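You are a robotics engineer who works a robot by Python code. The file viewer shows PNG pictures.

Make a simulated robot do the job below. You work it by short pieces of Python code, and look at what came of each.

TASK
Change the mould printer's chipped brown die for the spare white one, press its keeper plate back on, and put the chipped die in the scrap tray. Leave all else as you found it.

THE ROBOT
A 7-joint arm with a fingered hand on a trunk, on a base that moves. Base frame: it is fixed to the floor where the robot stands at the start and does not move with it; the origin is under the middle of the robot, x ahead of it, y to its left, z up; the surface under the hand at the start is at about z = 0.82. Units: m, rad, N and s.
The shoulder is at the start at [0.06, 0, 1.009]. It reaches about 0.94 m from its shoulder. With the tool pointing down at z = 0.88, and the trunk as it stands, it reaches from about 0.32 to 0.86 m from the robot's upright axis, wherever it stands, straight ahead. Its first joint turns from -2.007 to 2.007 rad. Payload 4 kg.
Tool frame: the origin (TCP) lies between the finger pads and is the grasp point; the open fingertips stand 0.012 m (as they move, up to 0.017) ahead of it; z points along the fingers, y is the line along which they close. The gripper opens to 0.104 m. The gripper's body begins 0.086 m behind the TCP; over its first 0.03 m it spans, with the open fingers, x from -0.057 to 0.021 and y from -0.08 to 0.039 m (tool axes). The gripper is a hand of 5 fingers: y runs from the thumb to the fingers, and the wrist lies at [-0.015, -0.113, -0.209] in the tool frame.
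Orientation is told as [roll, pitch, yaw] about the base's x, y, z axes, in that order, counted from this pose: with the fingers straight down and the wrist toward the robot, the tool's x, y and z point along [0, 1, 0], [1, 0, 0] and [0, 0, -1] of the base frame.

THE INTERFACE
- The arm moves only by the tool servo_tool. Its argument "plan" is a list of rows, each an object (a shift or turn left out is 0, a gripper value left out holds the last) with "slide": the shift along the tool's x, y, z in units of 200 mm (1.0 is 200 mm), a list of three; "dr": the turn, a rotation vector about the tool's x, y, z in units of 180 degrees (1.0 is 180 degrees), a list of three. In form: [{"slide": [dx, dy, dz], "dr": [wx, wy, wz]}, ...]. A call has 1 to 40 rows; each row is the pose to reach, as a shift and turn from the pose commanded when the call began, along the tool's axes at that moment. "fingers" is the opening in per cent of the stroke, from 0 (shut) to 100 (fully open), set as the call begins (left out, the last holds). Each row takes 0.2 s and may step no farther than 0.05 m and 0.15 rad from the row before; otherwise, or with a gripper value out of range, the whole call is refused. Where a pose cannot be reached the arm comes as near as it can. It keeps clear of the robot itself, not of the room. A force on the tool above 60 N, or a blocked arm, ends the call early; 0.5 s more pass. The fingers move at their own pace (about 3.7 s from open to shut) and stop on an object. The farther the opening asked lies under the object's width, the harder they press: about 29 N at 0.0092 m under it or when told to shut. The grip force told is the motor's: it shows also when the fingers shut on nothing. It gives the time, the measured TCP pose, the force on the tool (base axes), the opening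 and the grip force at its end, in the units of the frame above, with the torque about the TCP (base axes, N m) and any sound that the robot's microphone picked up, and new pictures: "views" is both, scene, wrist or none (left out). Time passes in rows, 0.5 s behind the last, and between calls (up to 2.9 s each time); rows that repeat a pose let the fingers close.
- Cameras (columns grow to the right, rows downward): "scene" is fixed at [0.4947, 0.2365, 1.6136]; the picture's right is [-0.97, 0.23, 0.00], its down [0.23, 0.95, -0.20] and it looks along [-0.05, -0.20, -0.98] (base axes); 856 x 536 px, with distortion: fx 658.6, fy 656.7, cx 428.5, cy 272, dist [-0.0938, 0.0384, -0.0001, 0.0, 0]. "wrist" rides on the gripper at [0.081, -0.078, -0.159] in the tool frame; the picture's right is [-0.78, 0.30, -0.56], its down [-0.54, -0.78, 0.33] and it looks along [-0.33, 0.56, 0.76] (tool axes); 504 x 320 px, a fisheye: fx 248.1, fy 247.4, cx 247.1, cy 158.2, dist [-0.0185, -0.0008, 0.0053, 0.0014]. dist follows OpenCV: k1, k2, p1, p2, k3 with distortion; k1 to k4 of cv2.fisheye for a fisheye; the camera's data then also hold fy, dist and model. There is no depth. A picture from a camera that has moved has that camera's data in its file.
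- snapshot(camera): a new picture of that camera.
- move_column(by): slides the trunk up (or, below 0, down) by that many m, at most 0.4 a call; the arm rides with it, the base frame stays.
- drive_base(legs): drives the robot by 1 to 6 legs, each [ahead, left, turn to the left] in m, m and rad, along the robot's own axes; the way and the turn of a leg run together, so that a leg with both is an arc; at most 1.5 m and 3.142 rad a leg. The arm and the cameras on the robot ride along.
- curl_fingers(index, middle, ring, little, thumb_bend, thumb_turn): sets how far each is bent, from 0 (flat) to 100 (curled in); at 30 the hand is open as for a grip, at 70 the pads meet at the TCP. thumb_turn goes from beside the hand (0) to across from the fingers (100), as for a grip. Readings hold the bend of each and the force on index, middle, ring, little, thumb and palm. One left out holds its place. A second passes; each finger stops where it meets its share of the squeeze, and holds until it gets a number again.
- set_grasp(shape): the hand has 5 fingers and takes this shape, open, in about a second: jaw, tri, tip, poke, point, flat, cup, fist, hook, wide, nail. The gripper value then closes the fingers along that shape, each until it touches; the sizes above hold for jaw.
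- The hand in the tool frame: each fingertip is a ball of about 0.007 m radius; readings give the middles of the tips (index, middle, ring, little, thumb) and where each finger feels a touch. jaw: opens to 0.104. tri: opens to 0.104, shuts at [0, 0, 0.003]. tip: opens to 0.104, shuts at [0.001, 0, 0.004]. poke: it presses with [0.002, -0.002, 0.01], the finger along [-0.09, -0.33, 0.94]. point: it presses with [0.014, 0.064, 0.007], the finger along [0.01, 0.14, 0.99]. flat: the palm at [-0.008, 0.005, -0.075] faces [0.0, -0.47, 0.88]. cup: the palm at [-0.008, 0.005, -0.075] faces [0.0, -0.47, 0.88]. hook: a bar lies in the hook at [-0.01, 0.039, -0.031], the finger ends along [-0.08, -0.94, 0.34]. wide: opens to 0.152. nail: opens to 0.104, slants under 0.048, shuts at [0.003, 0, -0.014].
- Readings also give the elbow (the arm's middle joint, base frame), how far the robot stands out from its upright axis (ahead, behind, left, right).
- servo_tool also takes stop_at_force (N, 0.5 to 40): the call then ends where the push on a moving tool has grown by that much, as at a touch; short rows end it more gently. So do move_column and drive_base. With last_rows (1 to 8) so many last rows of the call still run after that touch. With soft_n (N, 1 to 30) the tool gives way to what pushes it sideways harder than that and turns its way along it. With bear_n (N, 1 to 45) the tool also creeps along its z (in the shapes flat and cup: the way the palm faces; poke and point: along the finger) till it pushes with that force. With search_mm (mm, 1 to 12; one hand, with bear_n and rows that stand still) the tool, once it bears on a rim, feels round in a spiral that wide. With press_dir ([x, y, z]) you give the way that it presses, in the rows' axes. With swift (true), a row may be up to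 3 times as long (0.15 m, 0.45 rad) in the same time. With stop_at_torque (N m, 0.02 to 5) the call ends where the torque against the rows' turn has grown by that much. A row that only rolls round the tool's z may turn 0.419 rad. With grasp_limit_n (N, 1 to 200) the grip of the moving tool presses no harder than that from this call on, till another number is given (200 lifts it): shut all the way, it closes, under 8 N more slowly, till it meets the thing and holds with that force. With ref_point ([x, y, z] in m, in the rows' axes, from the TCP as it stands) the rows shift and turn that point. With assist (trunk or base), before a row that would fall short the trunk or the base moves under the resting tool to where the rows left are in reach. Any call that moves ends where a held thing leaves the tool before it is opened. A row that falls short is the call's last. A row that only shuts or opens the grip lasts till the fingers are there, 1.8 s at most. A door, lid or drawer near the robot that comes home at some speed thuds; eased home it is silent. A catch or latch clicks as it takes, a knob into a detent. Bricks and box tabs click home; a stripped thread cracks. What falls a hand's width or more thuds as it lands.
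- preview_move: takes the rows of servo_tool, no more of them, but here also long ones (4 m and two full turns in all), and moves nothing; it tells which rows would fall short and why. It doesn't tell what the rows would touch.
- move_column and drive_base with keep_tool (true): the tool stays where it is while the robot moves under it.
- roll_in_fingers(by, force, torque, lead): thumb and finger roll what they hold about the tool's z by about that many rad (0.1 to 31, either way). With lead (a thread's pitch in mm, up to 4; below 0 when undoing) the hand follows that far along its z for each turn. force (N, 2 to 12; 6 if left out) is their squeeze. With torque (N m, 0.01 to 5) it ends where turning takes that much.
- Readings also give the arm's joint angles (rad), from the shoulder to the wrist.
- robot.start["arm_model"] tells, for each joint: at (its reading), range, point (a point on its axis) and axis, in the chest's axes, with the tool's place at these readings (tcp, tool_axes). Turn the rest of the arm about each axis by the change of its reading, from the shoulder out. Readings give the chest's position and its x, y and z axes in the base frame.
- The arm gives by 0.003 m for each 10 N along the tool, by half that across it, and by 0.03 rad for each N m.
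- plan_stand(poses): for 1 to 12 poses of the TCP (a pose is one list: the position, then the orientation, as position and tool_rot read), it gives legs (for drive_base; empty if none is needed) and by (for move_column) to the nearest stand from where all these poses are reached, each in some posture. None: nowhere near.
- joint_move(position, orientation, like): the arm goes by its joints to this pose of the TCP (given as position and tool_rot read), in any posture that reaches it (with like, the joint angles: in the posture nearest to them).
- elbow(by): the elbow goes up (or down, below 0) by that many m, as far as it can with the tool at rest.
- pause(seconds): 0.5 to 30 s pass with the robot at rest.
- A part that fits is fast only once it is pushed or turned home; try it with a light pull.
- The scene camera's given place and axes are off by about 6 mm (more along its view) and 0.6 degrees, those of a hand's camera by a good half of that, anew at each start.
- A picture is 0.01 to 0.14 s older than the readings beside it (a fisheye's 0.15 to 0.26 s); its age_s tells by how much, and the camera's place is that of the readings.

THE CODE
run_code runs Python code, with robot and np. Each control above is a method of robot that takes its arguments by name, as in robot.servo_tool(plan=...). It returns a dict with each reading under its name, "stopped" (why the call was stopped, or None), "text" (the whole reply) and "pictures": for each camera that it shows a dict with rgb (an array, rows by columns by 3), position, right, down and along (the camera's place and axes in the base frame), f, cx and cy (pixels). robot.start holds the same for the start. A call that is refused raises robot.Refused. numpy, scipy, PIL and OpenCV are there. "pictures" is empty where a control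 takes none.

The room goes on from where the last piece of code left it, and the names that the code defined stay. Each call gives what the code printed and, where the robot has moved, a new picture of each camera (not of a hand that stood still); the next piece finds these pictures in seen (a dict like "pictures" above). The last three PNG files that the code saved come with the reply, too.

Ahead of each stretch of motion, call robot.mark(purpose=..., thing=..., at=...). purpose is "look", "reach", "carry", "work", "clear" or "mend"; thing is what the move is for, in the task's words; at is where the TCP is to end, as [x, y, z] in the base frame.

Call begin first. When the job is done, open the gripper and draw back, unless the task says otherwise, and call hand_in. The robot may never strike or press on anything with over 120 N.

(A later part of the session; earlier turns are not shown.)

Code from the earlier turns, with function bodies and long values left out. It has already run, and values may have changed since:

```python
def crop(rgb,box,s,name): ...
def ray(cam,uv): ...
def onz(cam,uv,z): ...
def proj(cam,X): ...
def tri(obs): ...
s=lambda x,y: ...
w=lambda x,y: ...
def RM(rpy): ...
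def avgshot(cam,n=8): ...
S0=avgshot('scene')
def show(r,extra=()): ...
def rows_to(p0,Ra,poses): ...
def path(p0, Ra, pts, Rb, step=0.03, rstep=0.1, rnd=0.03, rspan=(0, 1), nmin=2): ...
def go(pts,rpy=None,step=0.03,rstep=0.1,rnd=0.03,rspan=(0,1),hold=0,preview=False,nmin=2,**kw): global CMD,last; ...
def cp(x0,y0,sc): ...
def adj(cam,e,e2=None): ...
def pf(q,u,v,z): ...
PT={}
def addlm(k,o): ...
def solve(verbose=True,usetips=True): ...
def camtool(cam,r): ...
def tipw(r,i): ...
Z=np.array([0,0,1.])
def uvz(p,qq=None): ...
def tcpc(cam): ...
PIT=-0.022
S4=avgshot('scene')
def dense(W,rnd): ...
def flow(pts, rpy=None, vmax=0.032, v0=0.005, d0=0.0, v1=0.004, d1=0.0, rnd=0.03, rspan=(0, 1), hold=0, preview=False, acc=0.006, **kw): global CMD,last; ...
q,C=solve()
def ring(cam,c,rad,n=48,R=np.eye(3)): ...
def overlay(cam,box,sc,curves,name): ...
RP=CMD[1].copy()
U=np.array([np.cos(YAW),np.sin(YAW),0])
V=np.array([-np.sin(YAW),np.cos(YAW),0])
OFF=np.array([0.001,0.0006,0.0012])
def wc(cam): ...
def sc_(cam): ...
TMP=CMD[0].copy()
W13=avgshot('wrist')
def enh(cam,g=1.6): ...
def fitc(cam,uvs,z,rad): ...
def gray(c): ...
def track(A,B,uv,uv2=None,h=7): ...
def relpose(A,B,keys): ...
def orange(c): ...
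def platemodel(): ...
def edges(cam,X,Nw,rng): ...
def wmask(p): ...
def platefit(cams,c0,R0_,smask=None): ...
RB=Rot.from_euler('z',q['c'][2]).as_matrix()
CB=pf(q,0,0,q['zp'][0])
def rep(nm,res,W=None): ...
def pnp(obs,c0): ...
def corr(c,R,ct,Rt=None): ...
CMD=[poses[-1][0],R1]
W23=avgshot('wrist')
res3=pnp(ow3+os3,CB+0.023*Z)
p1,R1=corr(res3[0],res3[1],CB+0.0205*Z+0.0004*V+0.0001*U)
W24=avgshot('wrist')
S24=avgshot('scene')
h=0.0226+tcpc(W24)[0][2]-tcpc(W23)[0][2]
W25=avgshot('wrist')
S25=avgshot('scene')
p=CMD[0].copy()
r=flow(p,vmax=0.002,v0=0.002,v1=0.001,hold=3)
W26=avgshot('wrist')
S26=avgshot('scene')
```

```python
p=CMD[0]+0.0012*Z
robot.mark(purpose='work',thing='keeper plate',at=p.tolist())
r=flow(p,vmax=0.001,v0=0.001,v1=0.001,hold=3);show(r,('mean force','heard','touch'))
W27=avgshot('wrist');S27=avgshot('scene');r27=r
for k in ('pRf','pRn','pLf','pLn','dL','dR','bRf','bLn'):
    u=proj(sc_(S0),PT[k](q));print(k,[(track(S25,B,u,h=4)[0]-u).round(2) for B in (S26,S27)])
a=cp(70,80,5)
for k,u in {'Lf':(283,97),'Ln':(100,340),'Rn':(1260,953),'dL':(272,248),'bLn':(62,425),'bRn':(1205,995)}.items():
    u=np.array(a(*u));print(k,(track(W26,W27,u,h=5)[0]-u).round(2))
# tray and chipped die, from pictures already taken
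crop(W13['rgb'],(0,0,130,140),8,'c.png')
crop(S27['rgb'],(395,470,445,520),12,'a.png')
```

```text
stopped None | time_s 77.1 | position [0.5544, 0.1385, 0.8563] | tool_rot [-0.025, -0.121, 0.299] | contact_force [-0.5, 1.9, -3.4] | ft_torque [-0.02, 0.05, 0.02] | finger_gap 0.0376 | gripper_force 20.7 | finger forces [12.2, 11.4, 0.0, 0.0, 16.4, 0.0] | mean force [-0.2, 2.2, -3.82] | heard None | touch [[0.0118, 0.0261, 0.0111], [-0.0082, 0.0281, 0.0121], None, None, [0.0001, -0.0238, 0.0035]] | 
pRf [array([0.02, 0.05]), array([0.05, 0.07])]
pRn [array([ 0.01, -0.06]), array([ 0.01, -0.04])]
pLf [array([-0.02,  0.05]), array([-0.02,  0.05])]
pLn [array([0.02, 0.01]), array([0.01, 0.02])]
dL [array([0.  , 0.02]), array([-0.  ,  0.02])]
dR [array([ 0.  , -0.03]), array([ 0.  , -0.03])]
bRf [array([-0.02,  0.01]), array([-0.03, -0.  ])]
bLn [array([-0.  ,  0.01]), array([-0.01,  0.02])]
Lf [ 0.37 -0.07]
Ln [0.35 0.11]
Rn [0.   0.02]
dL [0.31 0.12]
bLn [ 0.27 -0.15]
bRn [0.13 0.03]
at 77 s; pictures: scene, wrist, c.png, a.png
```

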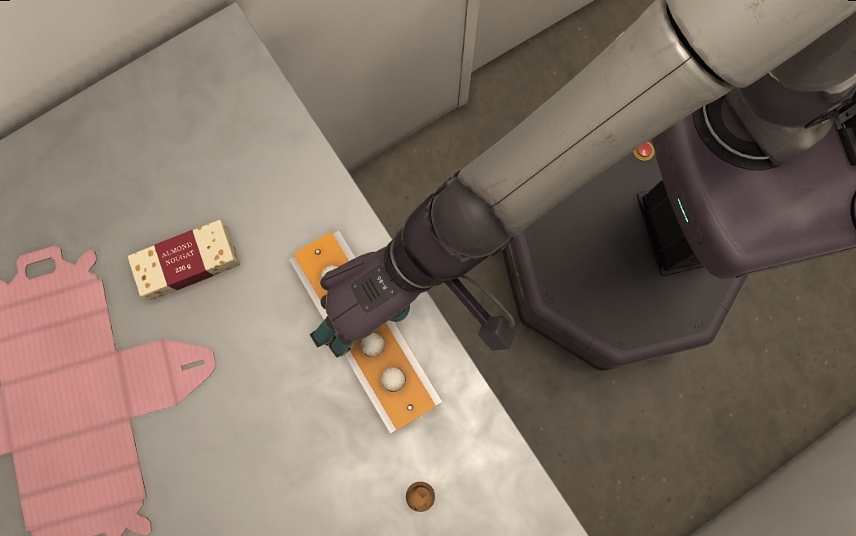

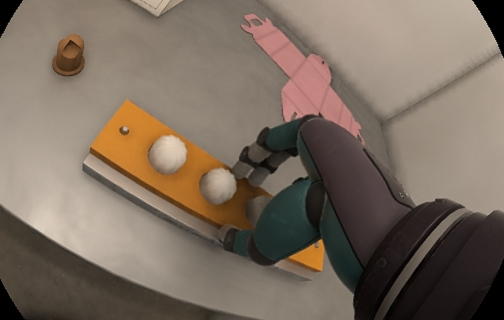

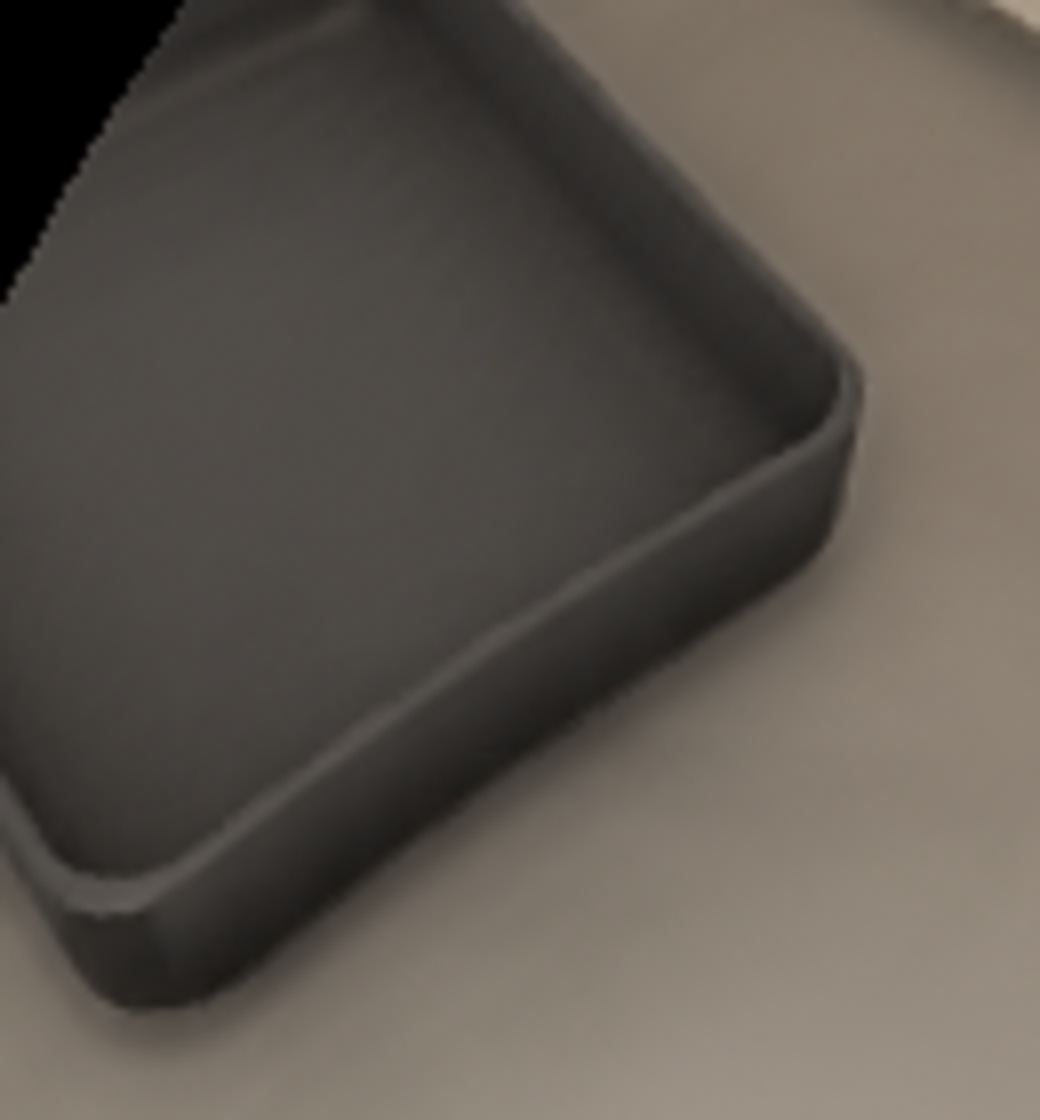

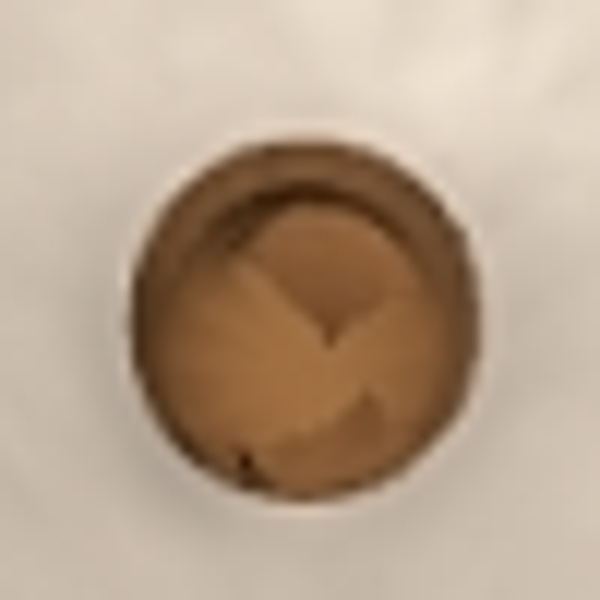

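```python
a=cp(0,0,8);c=wc(W13);zt=q['zt'][0]
for nm,u,z in (('bot near',(150,1040),zt),('bot right',(835,545),zt),('floor far',(370,10),zt+0.003),('rim near',(100,950),zt+.025),('rim right',(890,400),zt+.025),('rim',(525,0),zt+0.025)): print(nm,onz(c,a(*u),z))
d=onz(sc_(S27),cp(395,470,12)(305,318),zt+0.002);print(d,TMP)
BD=np.array([*(d[:2]+OFF[:2]),0.8395])-0.0005*U
robot.mark(purpose='clear',thing='keeper plate',at=CMD[0].tolist())
r=go(CMD[0]-0.001*Z,fingers=60,nmin=3);show(r,('touch','heard'))
assert r.get('touch') is None
CMD[0]=np.array(r['position'])+np.array([0.0005,0.0003,-0.0006])
robot.mark(purpose='reach',thing='chipped brown die',at=BD.tolist())
r=flow([[*CMD[0][:2],0.912],[*BD[:2],0.912],BD+0.035*Z],RP,v0=0.007,v1=0.007,rnd=0.026,rspan=(0.1,0.85));show(r,('touch','heard'))
W28=avgshot('wrist');S28=avgshot('scene');r28=r;print(CMD[0],tcpc(W28))
c=wc(W28)
overlay(c,(0,0,504,320),3,[ring(c,d,0.0172,16)],'c.png')
crop(S28['rgb'],(270,210,470,450),5,'a.png')
```

```text
bot near [0.4371 0.4995 0.819 ]
bot right [0.5299 0.5087 0.819 ]
floor far [0.5165 0.6286 0.822 ]
rim near [0.4362 0.4952 0.844 ]
rim right [0.5317 0.5067 0.844 ]
rim [0.5241 0.5911 0.844 ]
[0.5354 0.3401 0.821 ] [0.5371 0.3419 0.8396]
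stopped None | time_s 78.7 | position [0.5539, 0.1372, 0.8573] | tool_rot [-0.026, -0.122, 0.296] | contact_force [0.7, -0.4, 0.0] | ft_torque [0.02, 0.03, -0.03] | finger_gap 0.0619 | gripper_force 0.1 | finger forces [0.0, 0.0, 0.0, 0.1, 0.0, 0.0] | touch None | heard None | 
stopped None | time_s 81.6 | position [0.5366, 0.3408, 0.8723] | tool_rot [0.0, -0.022, 0.326] | contact_force [-0.6, 0.1, -0.5] | ft_torque [-0.02, -0.02, 0.02] | finger_gap 0.0619 | gripper_force 0.1 | finger forces [0.1, 0.0, 0.0, 0.1, 0.0, 0.0] | touch None | heard None | 
[0.5359 0.3405 0.8745] (array([0.5352, 0.3408, 0.8724]), array([ 0.0015, -0.0204,  0.3248]))
at 82 s; pictures: scene, wrist, c.png, a.png
```

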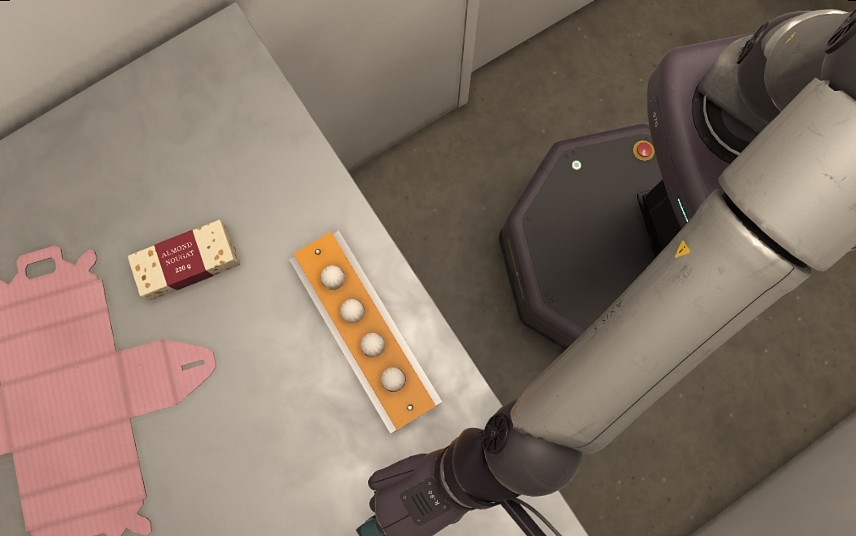

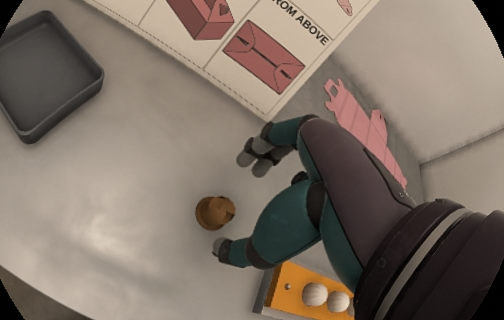

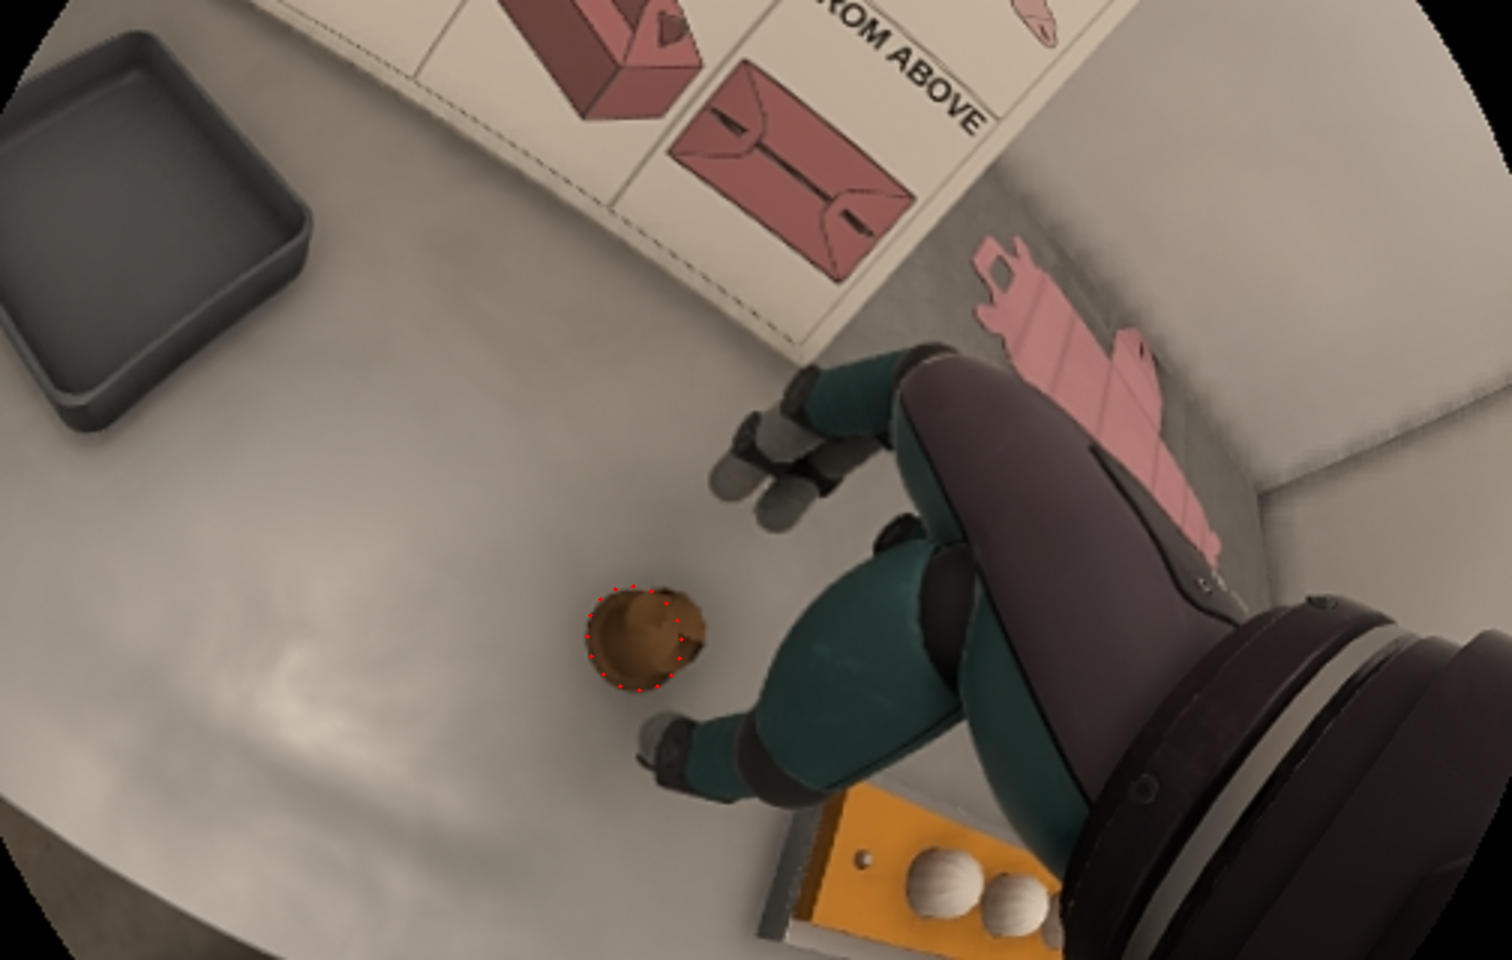

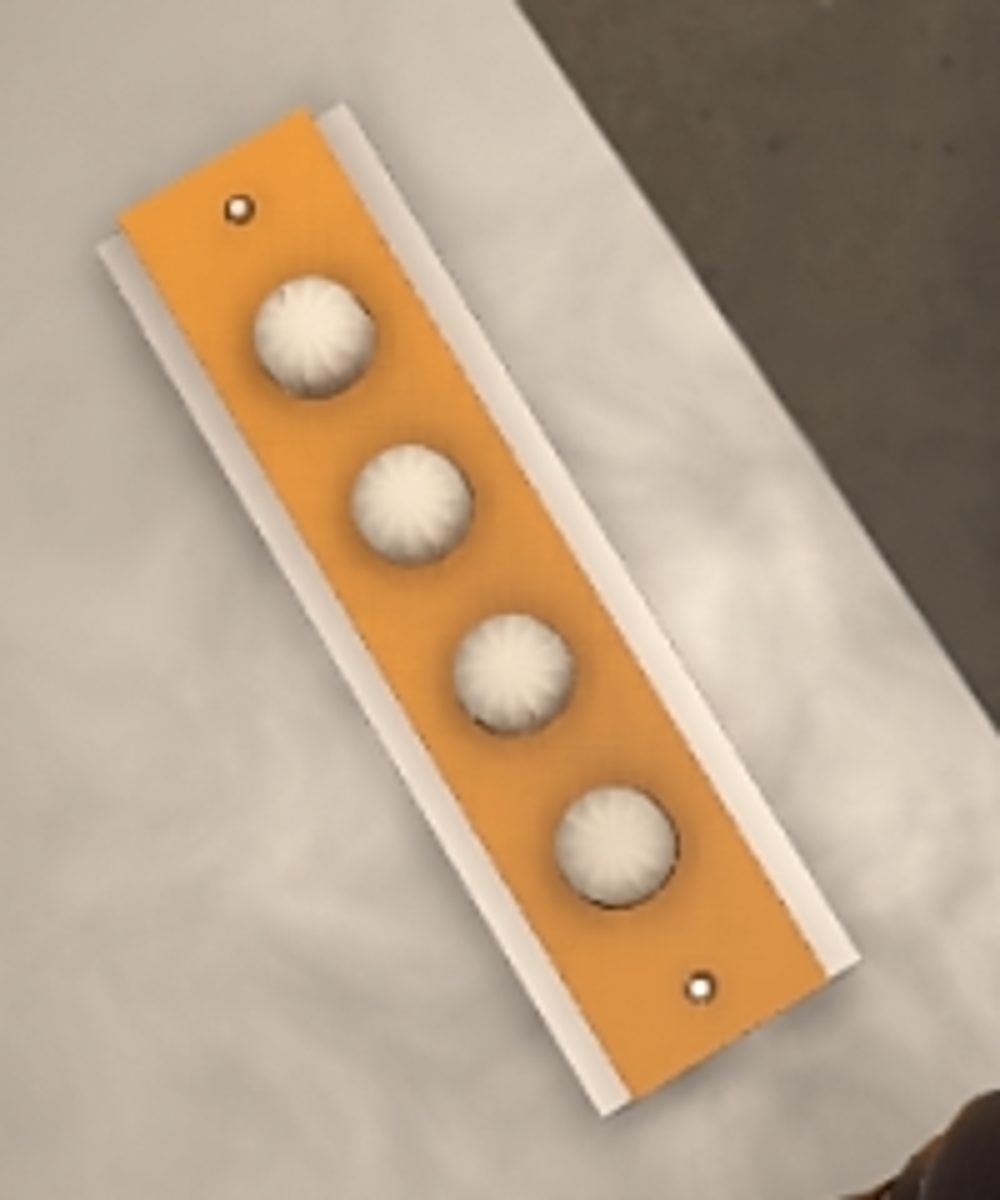

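```python
a=cp(0,0,3);c=wc(W28)
cs_=[onz(c,a(*u),zt+0.025) for u in ((68,418),(322,220),(138,20))];print(cs_)
TR=(cs_[0]+cs_[2])/2;TR[2]=0.843;print(TR)
CMD[0][2]=0.8725
robot.mark(purpose='reach',thing='chipped brown die',at=BD.tolist())
r=flow(BD,vmax=0.009,fingers=36);show(r,('touch',))
r=go(BD,fingers=0,grasp_limit_n=10,nmin=5);show(r,('touch',))
assert r['finger forces'][4]>5
pts=[[*BD[:2],0.91],[*TR[:2],0.91],TR+0.04*Z]
flow(pts[:2]+[TR],[0,PIT,0.8],rspan=(0.1,0.8),preview=True)
robot.mark(purpose='carry',thing='chipped brown die',at=TR.tolist())
r=flow(pts,[0,PIT,0.8],rspan=(0.1,0.9),v0=0.006,v1=0.006,rnd=0.025);show(r,('touch','heard'))
W29=avgshot('wrist',3);r29=r
crop(W29['rgb'],(0,0,504,320),3,'c.png')
```

```text
[array([0.4351, 0.4935, 0.844 ]), array([0.5324, 0.5058, 0.844 ]), array([0.5164, 0.6319, 0.844 ])]
[0.4758 0.5627 0.843 ]
stopped None | time_s 83.2 | position [0.5367, 0.3411, 0.8417] | tool_rot [0.0, -0.022, 0.326] | contact_force [-0.9, -0.2, 0.1] | ft_torque [-0.04, 0.0, -0.01] | finger_gap 0.0378 | gripper_force 0.1 | finger forces [0.0, 0.0, 0.1, 0.0, 0.0, 0.0] | touch None | 
stopped None | time_s 85.9 | position [0.5367, 0.341, 0.8418] | tool_rot [0.0, -0.022, 0.326] | contact_force [-0.1, -0.5, 1.0] | ft_torque [-0.03, 0.0, 0.01] | finger_gap 0.0193 | gripper_force 9.0 | finger forces [2.4, 5.1, 0.0, 0.0, 7.7, 0.0] | touch [[0.0059, 0.0101, 0.0022], [-0.0057, 0.0089, 0.0032], None, None, [0.0004, -0.0144, 0.0033]] | 
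15 every row is in reach
fingertips at the last pose, as now bent (base frame): [[0.479, 0.579, 0.842], [0.492, 0.567, 0.841], [0.489, 0.54, 0.91], [0.497, 0.531, 0.915], [0.461, 0.549, 0.841]]
stopped None | time_s 89.3 | position [0.4758, 0.5631, 0.8862] | tool_rot [0.007, -0.024, 0.799] | contact_force [-0.1, -0.1, -0.5] | ft_torque [-0.01, -0.02, 0.01] | finger_gap 0.0192 | gripper_force 10.3 | finger forces [2.8, 5.6, 0.0, 0.0, 8.8, 0.1] | touch [[0.0056, 0.0105, 0.0037], [-0.0076, 0.0103, 0.0035], None, None, [-0.0007, -0.0144, 0.0027]] | heard None |
at 89 s; pictures: scene, wrist, c.png
```

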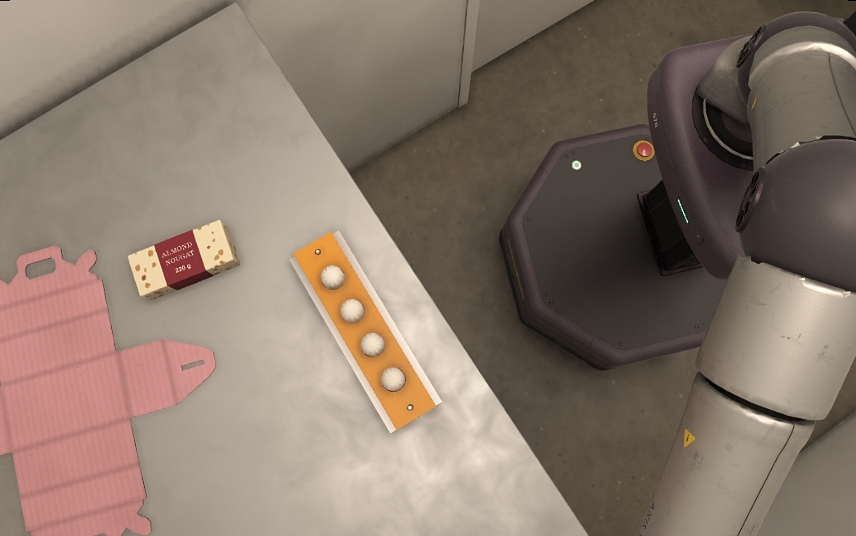

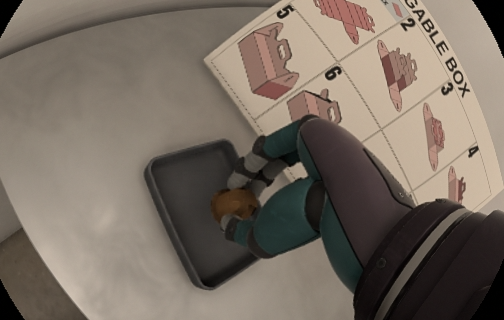

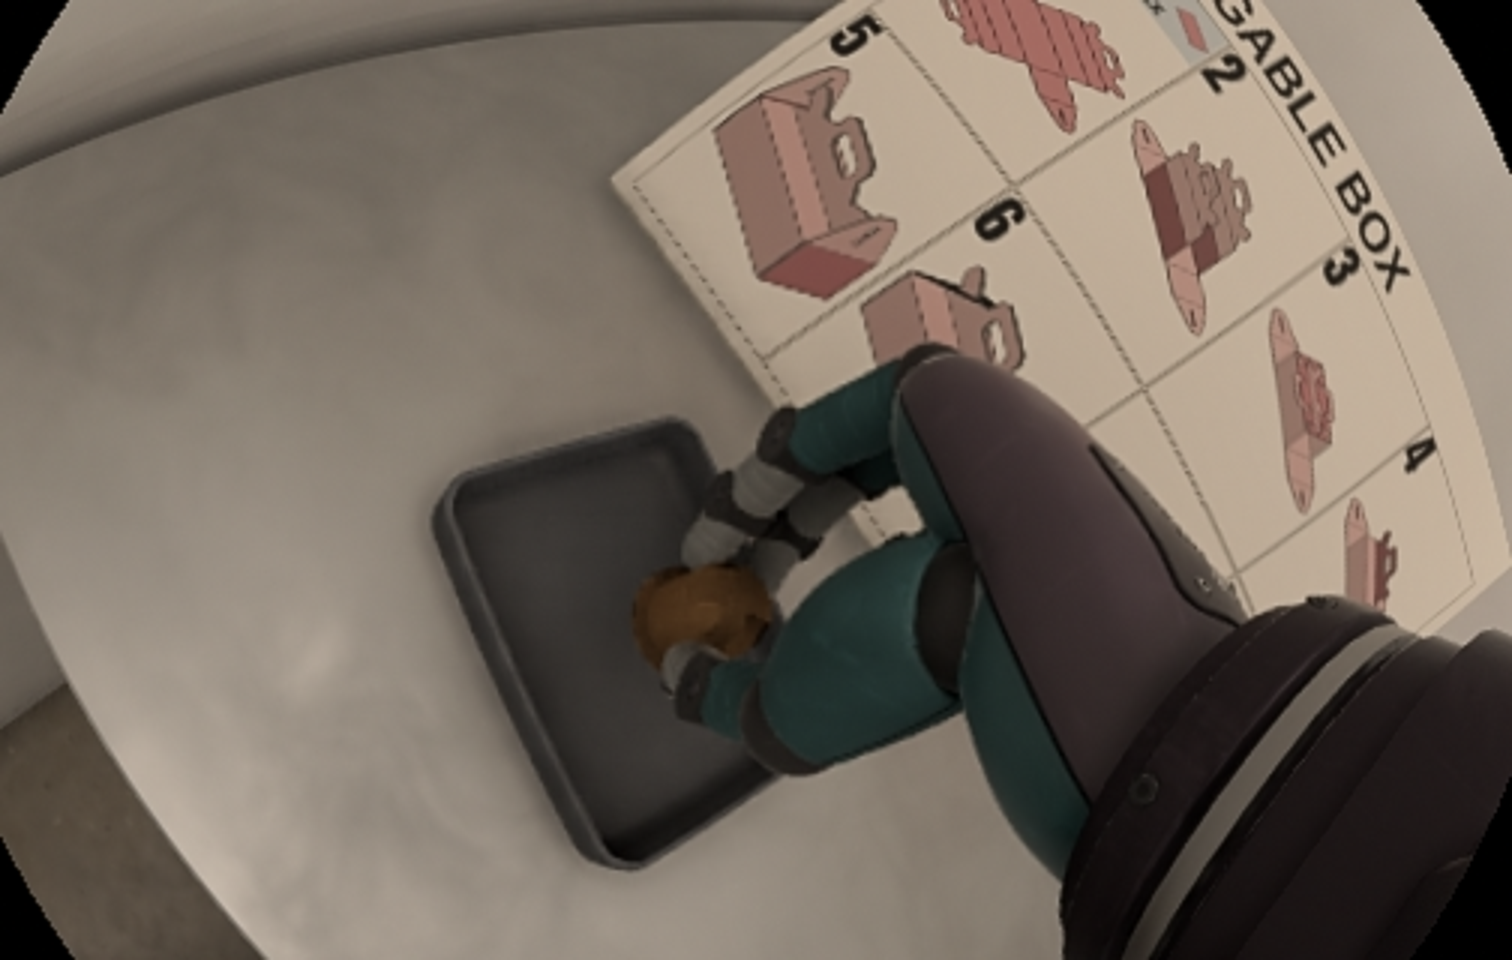

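```python
CMD[0][2]=0.8852
robot.mark(purpose='carry',thing='chipped brown die',at=TR.tolist())
r=flow(TR-0.006*Z,vmax=0.005,v0=0.005,v1=0.002,d1=0.012,stop_at_force=2.5);show(r,('touch','heard'))
assert r['position'][2]<0.852
robot.mark(purpose='clear',thing='chipped brown die',at=[0.44,0.52,0.98])
r=go(CMD[0],fingers=40,nmin=3);show(r,('touch','heard'))
r=flow([[*CMD[0][:2],0.885]],v0=0.007,v1=0.015);show(r,('touch','heard'))
r=flow([[*CMD[0][:2],0.91],[0.44,0.52,0.98]],v0=0.015,v1=0.006,fingers=100,grasp_limit_n=200,hold=2);show(r,('touch','heard'))
W30=avgshot('wrist',4);S30=avgshot('scene')
crop(W30['rgb'],(0,0,504,320),3,'c.png')
crop(S30['rgb'],(270,210,470,450),5,'a.png')
full=lambda P_:np.ones(len(P_),bool)
rep('start',platefit([sc_(S0)],CB,RB,full));rep('end',platefit([sc_(S30)],CB,RB,full))
for k in ('n1','n3','k1','k2','bRf','bLn'):
    u=proj(sc_(S0),PT[k](q));print(k,(track(S0,S30,u,h=4)[0]-u).round(2))
```

```text
stopped stopped in row 12: the force on the tool changed by as much as was asked; the commanded pose now lies on the row's line, as far along as the tool got | time_s 92.3 | position [0.4747, 0.5625, 0.8454] | tool_rot [0.007, -0.023, 0.799] | contact_force [-0.6, -0.4, 1.6] | ft_torque [-0.03, 0.04, -0.03] | finger_gap 0.0187 | gripper_force 10.1 | finger forces [3.2, 5.7, 0.1, 0.1, 9.0, 0.0] | touch [[0.0054, 0.009, 0.0022], [-0.0058, 0.0101, 0.0031], None, None, [-0.0006, -0.0148, 0.0032]] | heard None | 
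stopped None | time_s 94.0 | position [0.4767, 0.563, 0.8449] | tool_rot [0.007, -0.024, 0.799] | contact_force [0.5, -0.5, 0.5] | ft_torque [0.0, 0.02, -0.06] | finger_gap 0.042 | gripper_force 0.1 | finger forces [0.0, 0.1, 0.0, 0.0, 0.0, 0.0] | touch None | heard None | 
stopped None | time_s 95.3 | position [0.4753, 0.563, 0.8849] | tool_rot [0.002, -0.017, 0.8] | contact_force [0.6, 0.6, 0.2] | ft_torque [0.0, 0.01, -0.03] | finger_gap 0.042 | gripper_force 0.0 | finger forces [0.1, 0.0, 0.1, 0.1, 0.0, 0.1] | touch None | heard None | 
stopped None | time_s 96.9 | position [0.4415, 0.5186, 0.9804] | tool_rot [0.0, -0.017, 0.8] | contact_force [-0.2, 0.4, -0.9] | ft_torque [0.0, 0.03, 0.0] | finger_gap 0.0959 | gripper_force 0.1 | finger forces [0.0, 0.0, 0.0, 0.0, 0.0, 0.0] | touch None | heard None | 
start uvz mm [-0.1   0.61  2.53] rot [-0.0001 -0.011   0.0004] 0.06 [200] 
end uvz mm [-0.09  0.59  2.55] rot [-0.0013 -0.0045  0.0018] 0.07 [200] 
n1 [ 0.03 -0.01]
n3 [-0.13  0.04]
k1 [-0.01 -0.  ]
k2 [-0.03 -0.03]
bRf [0.07 0.04]
bLn [0.06 0.01]
at 97 s; pictures: scene, wrist, c.png, a.png
```

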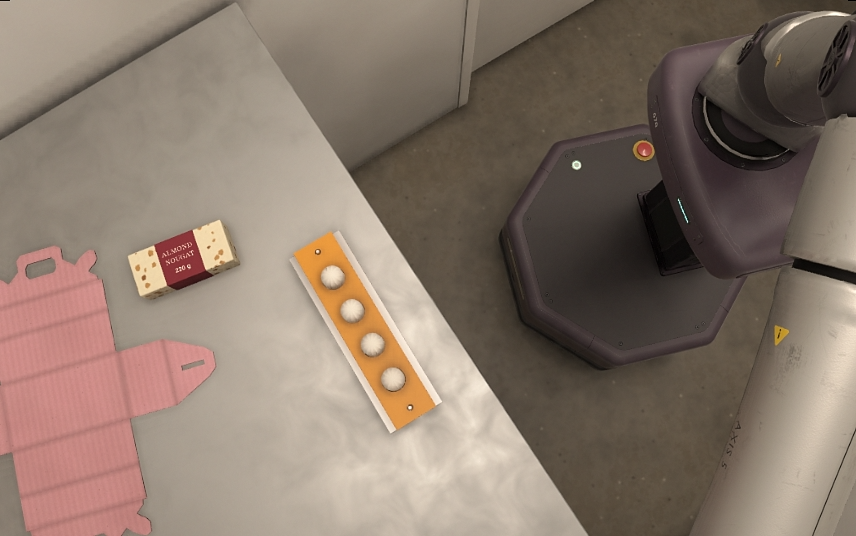

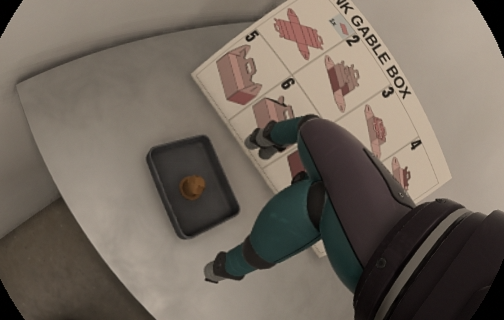

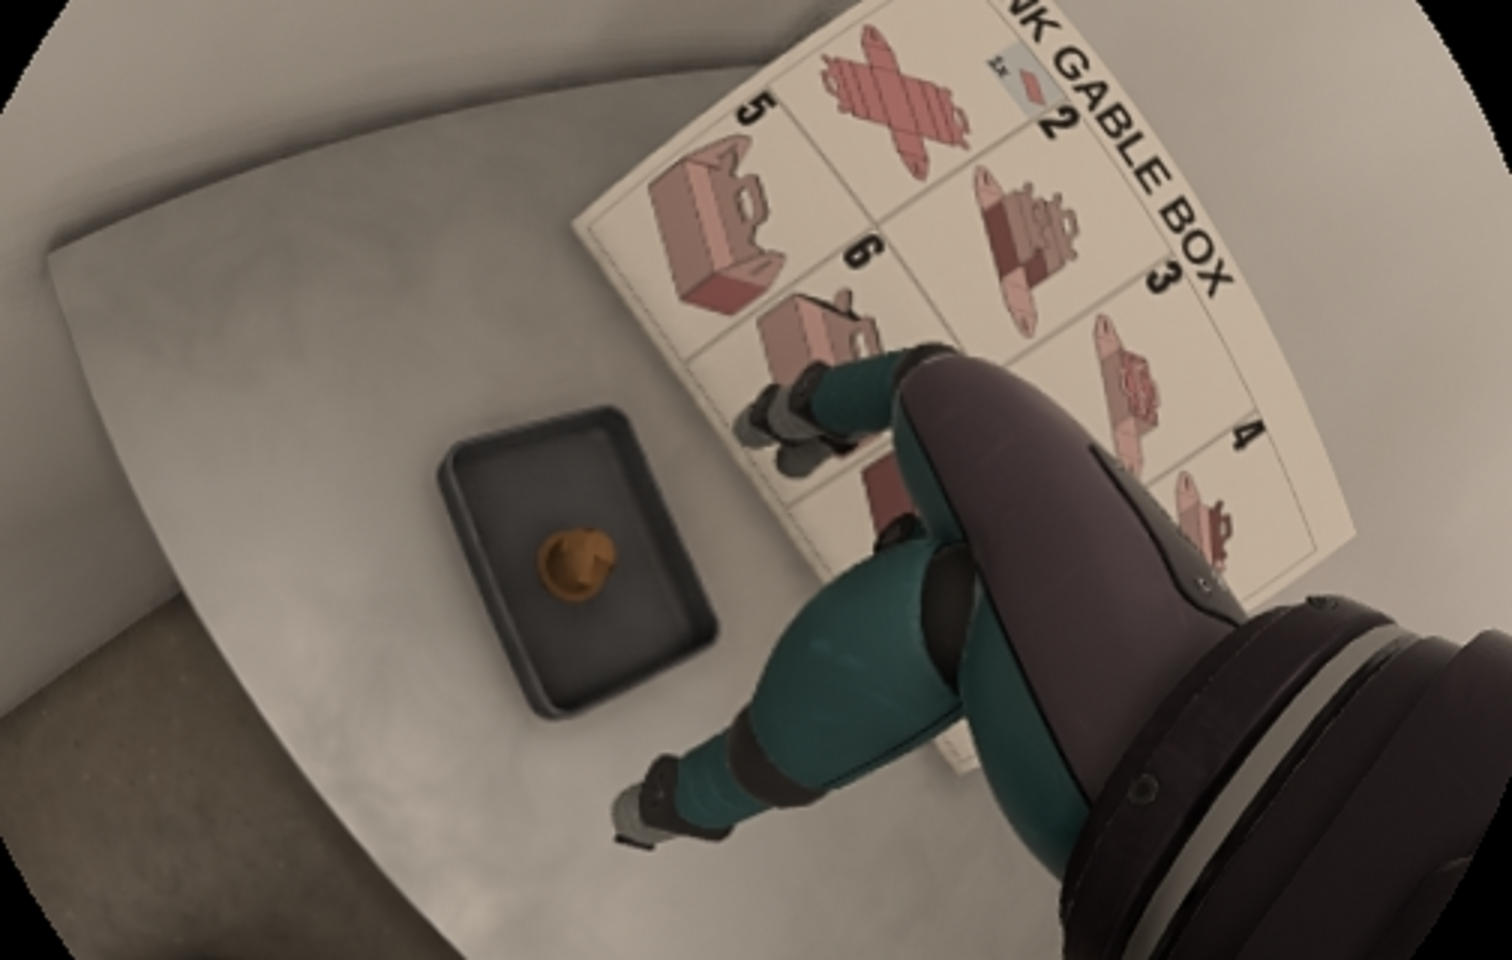

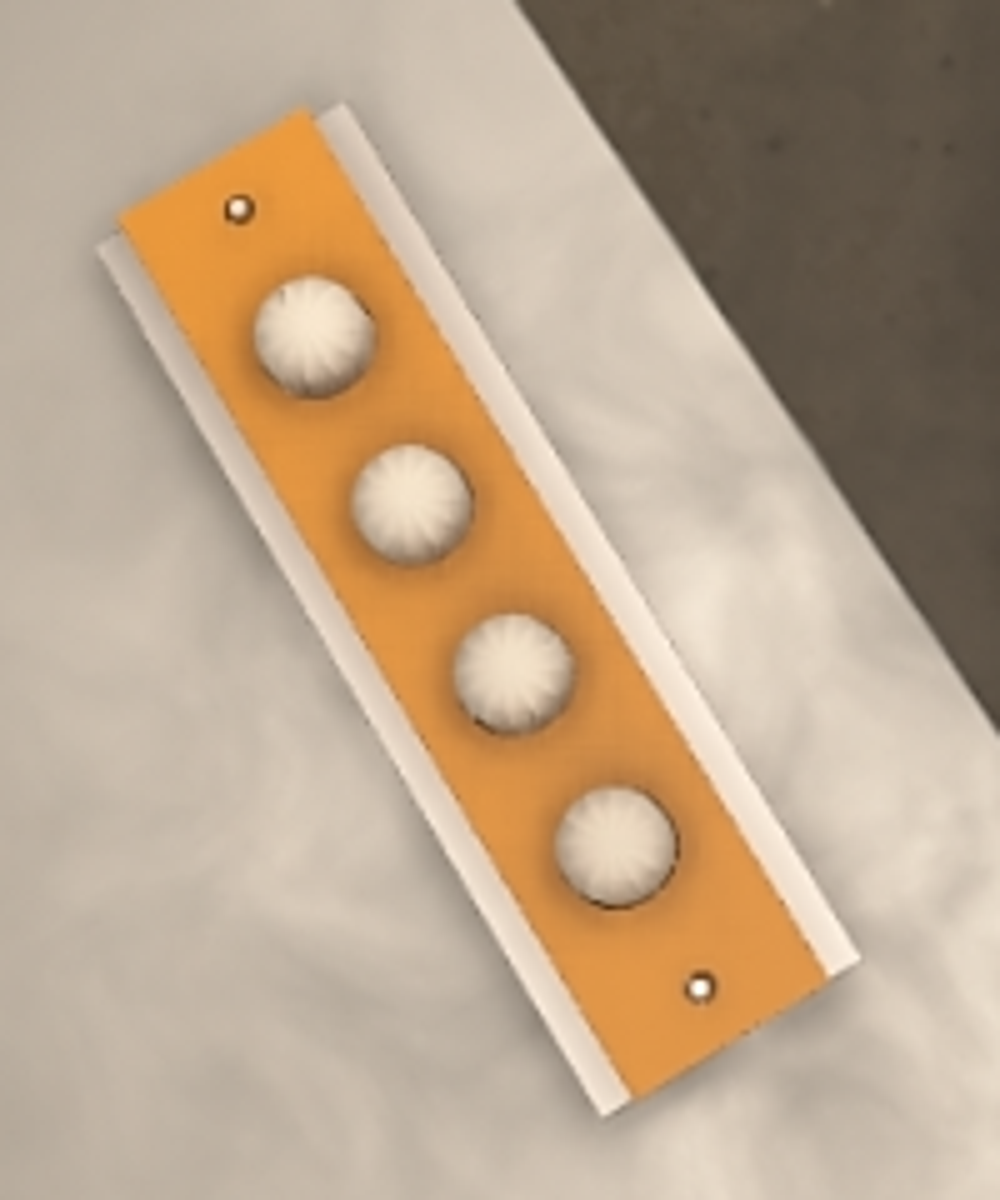

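Request:
hand_in()

```text
Handed in.
```

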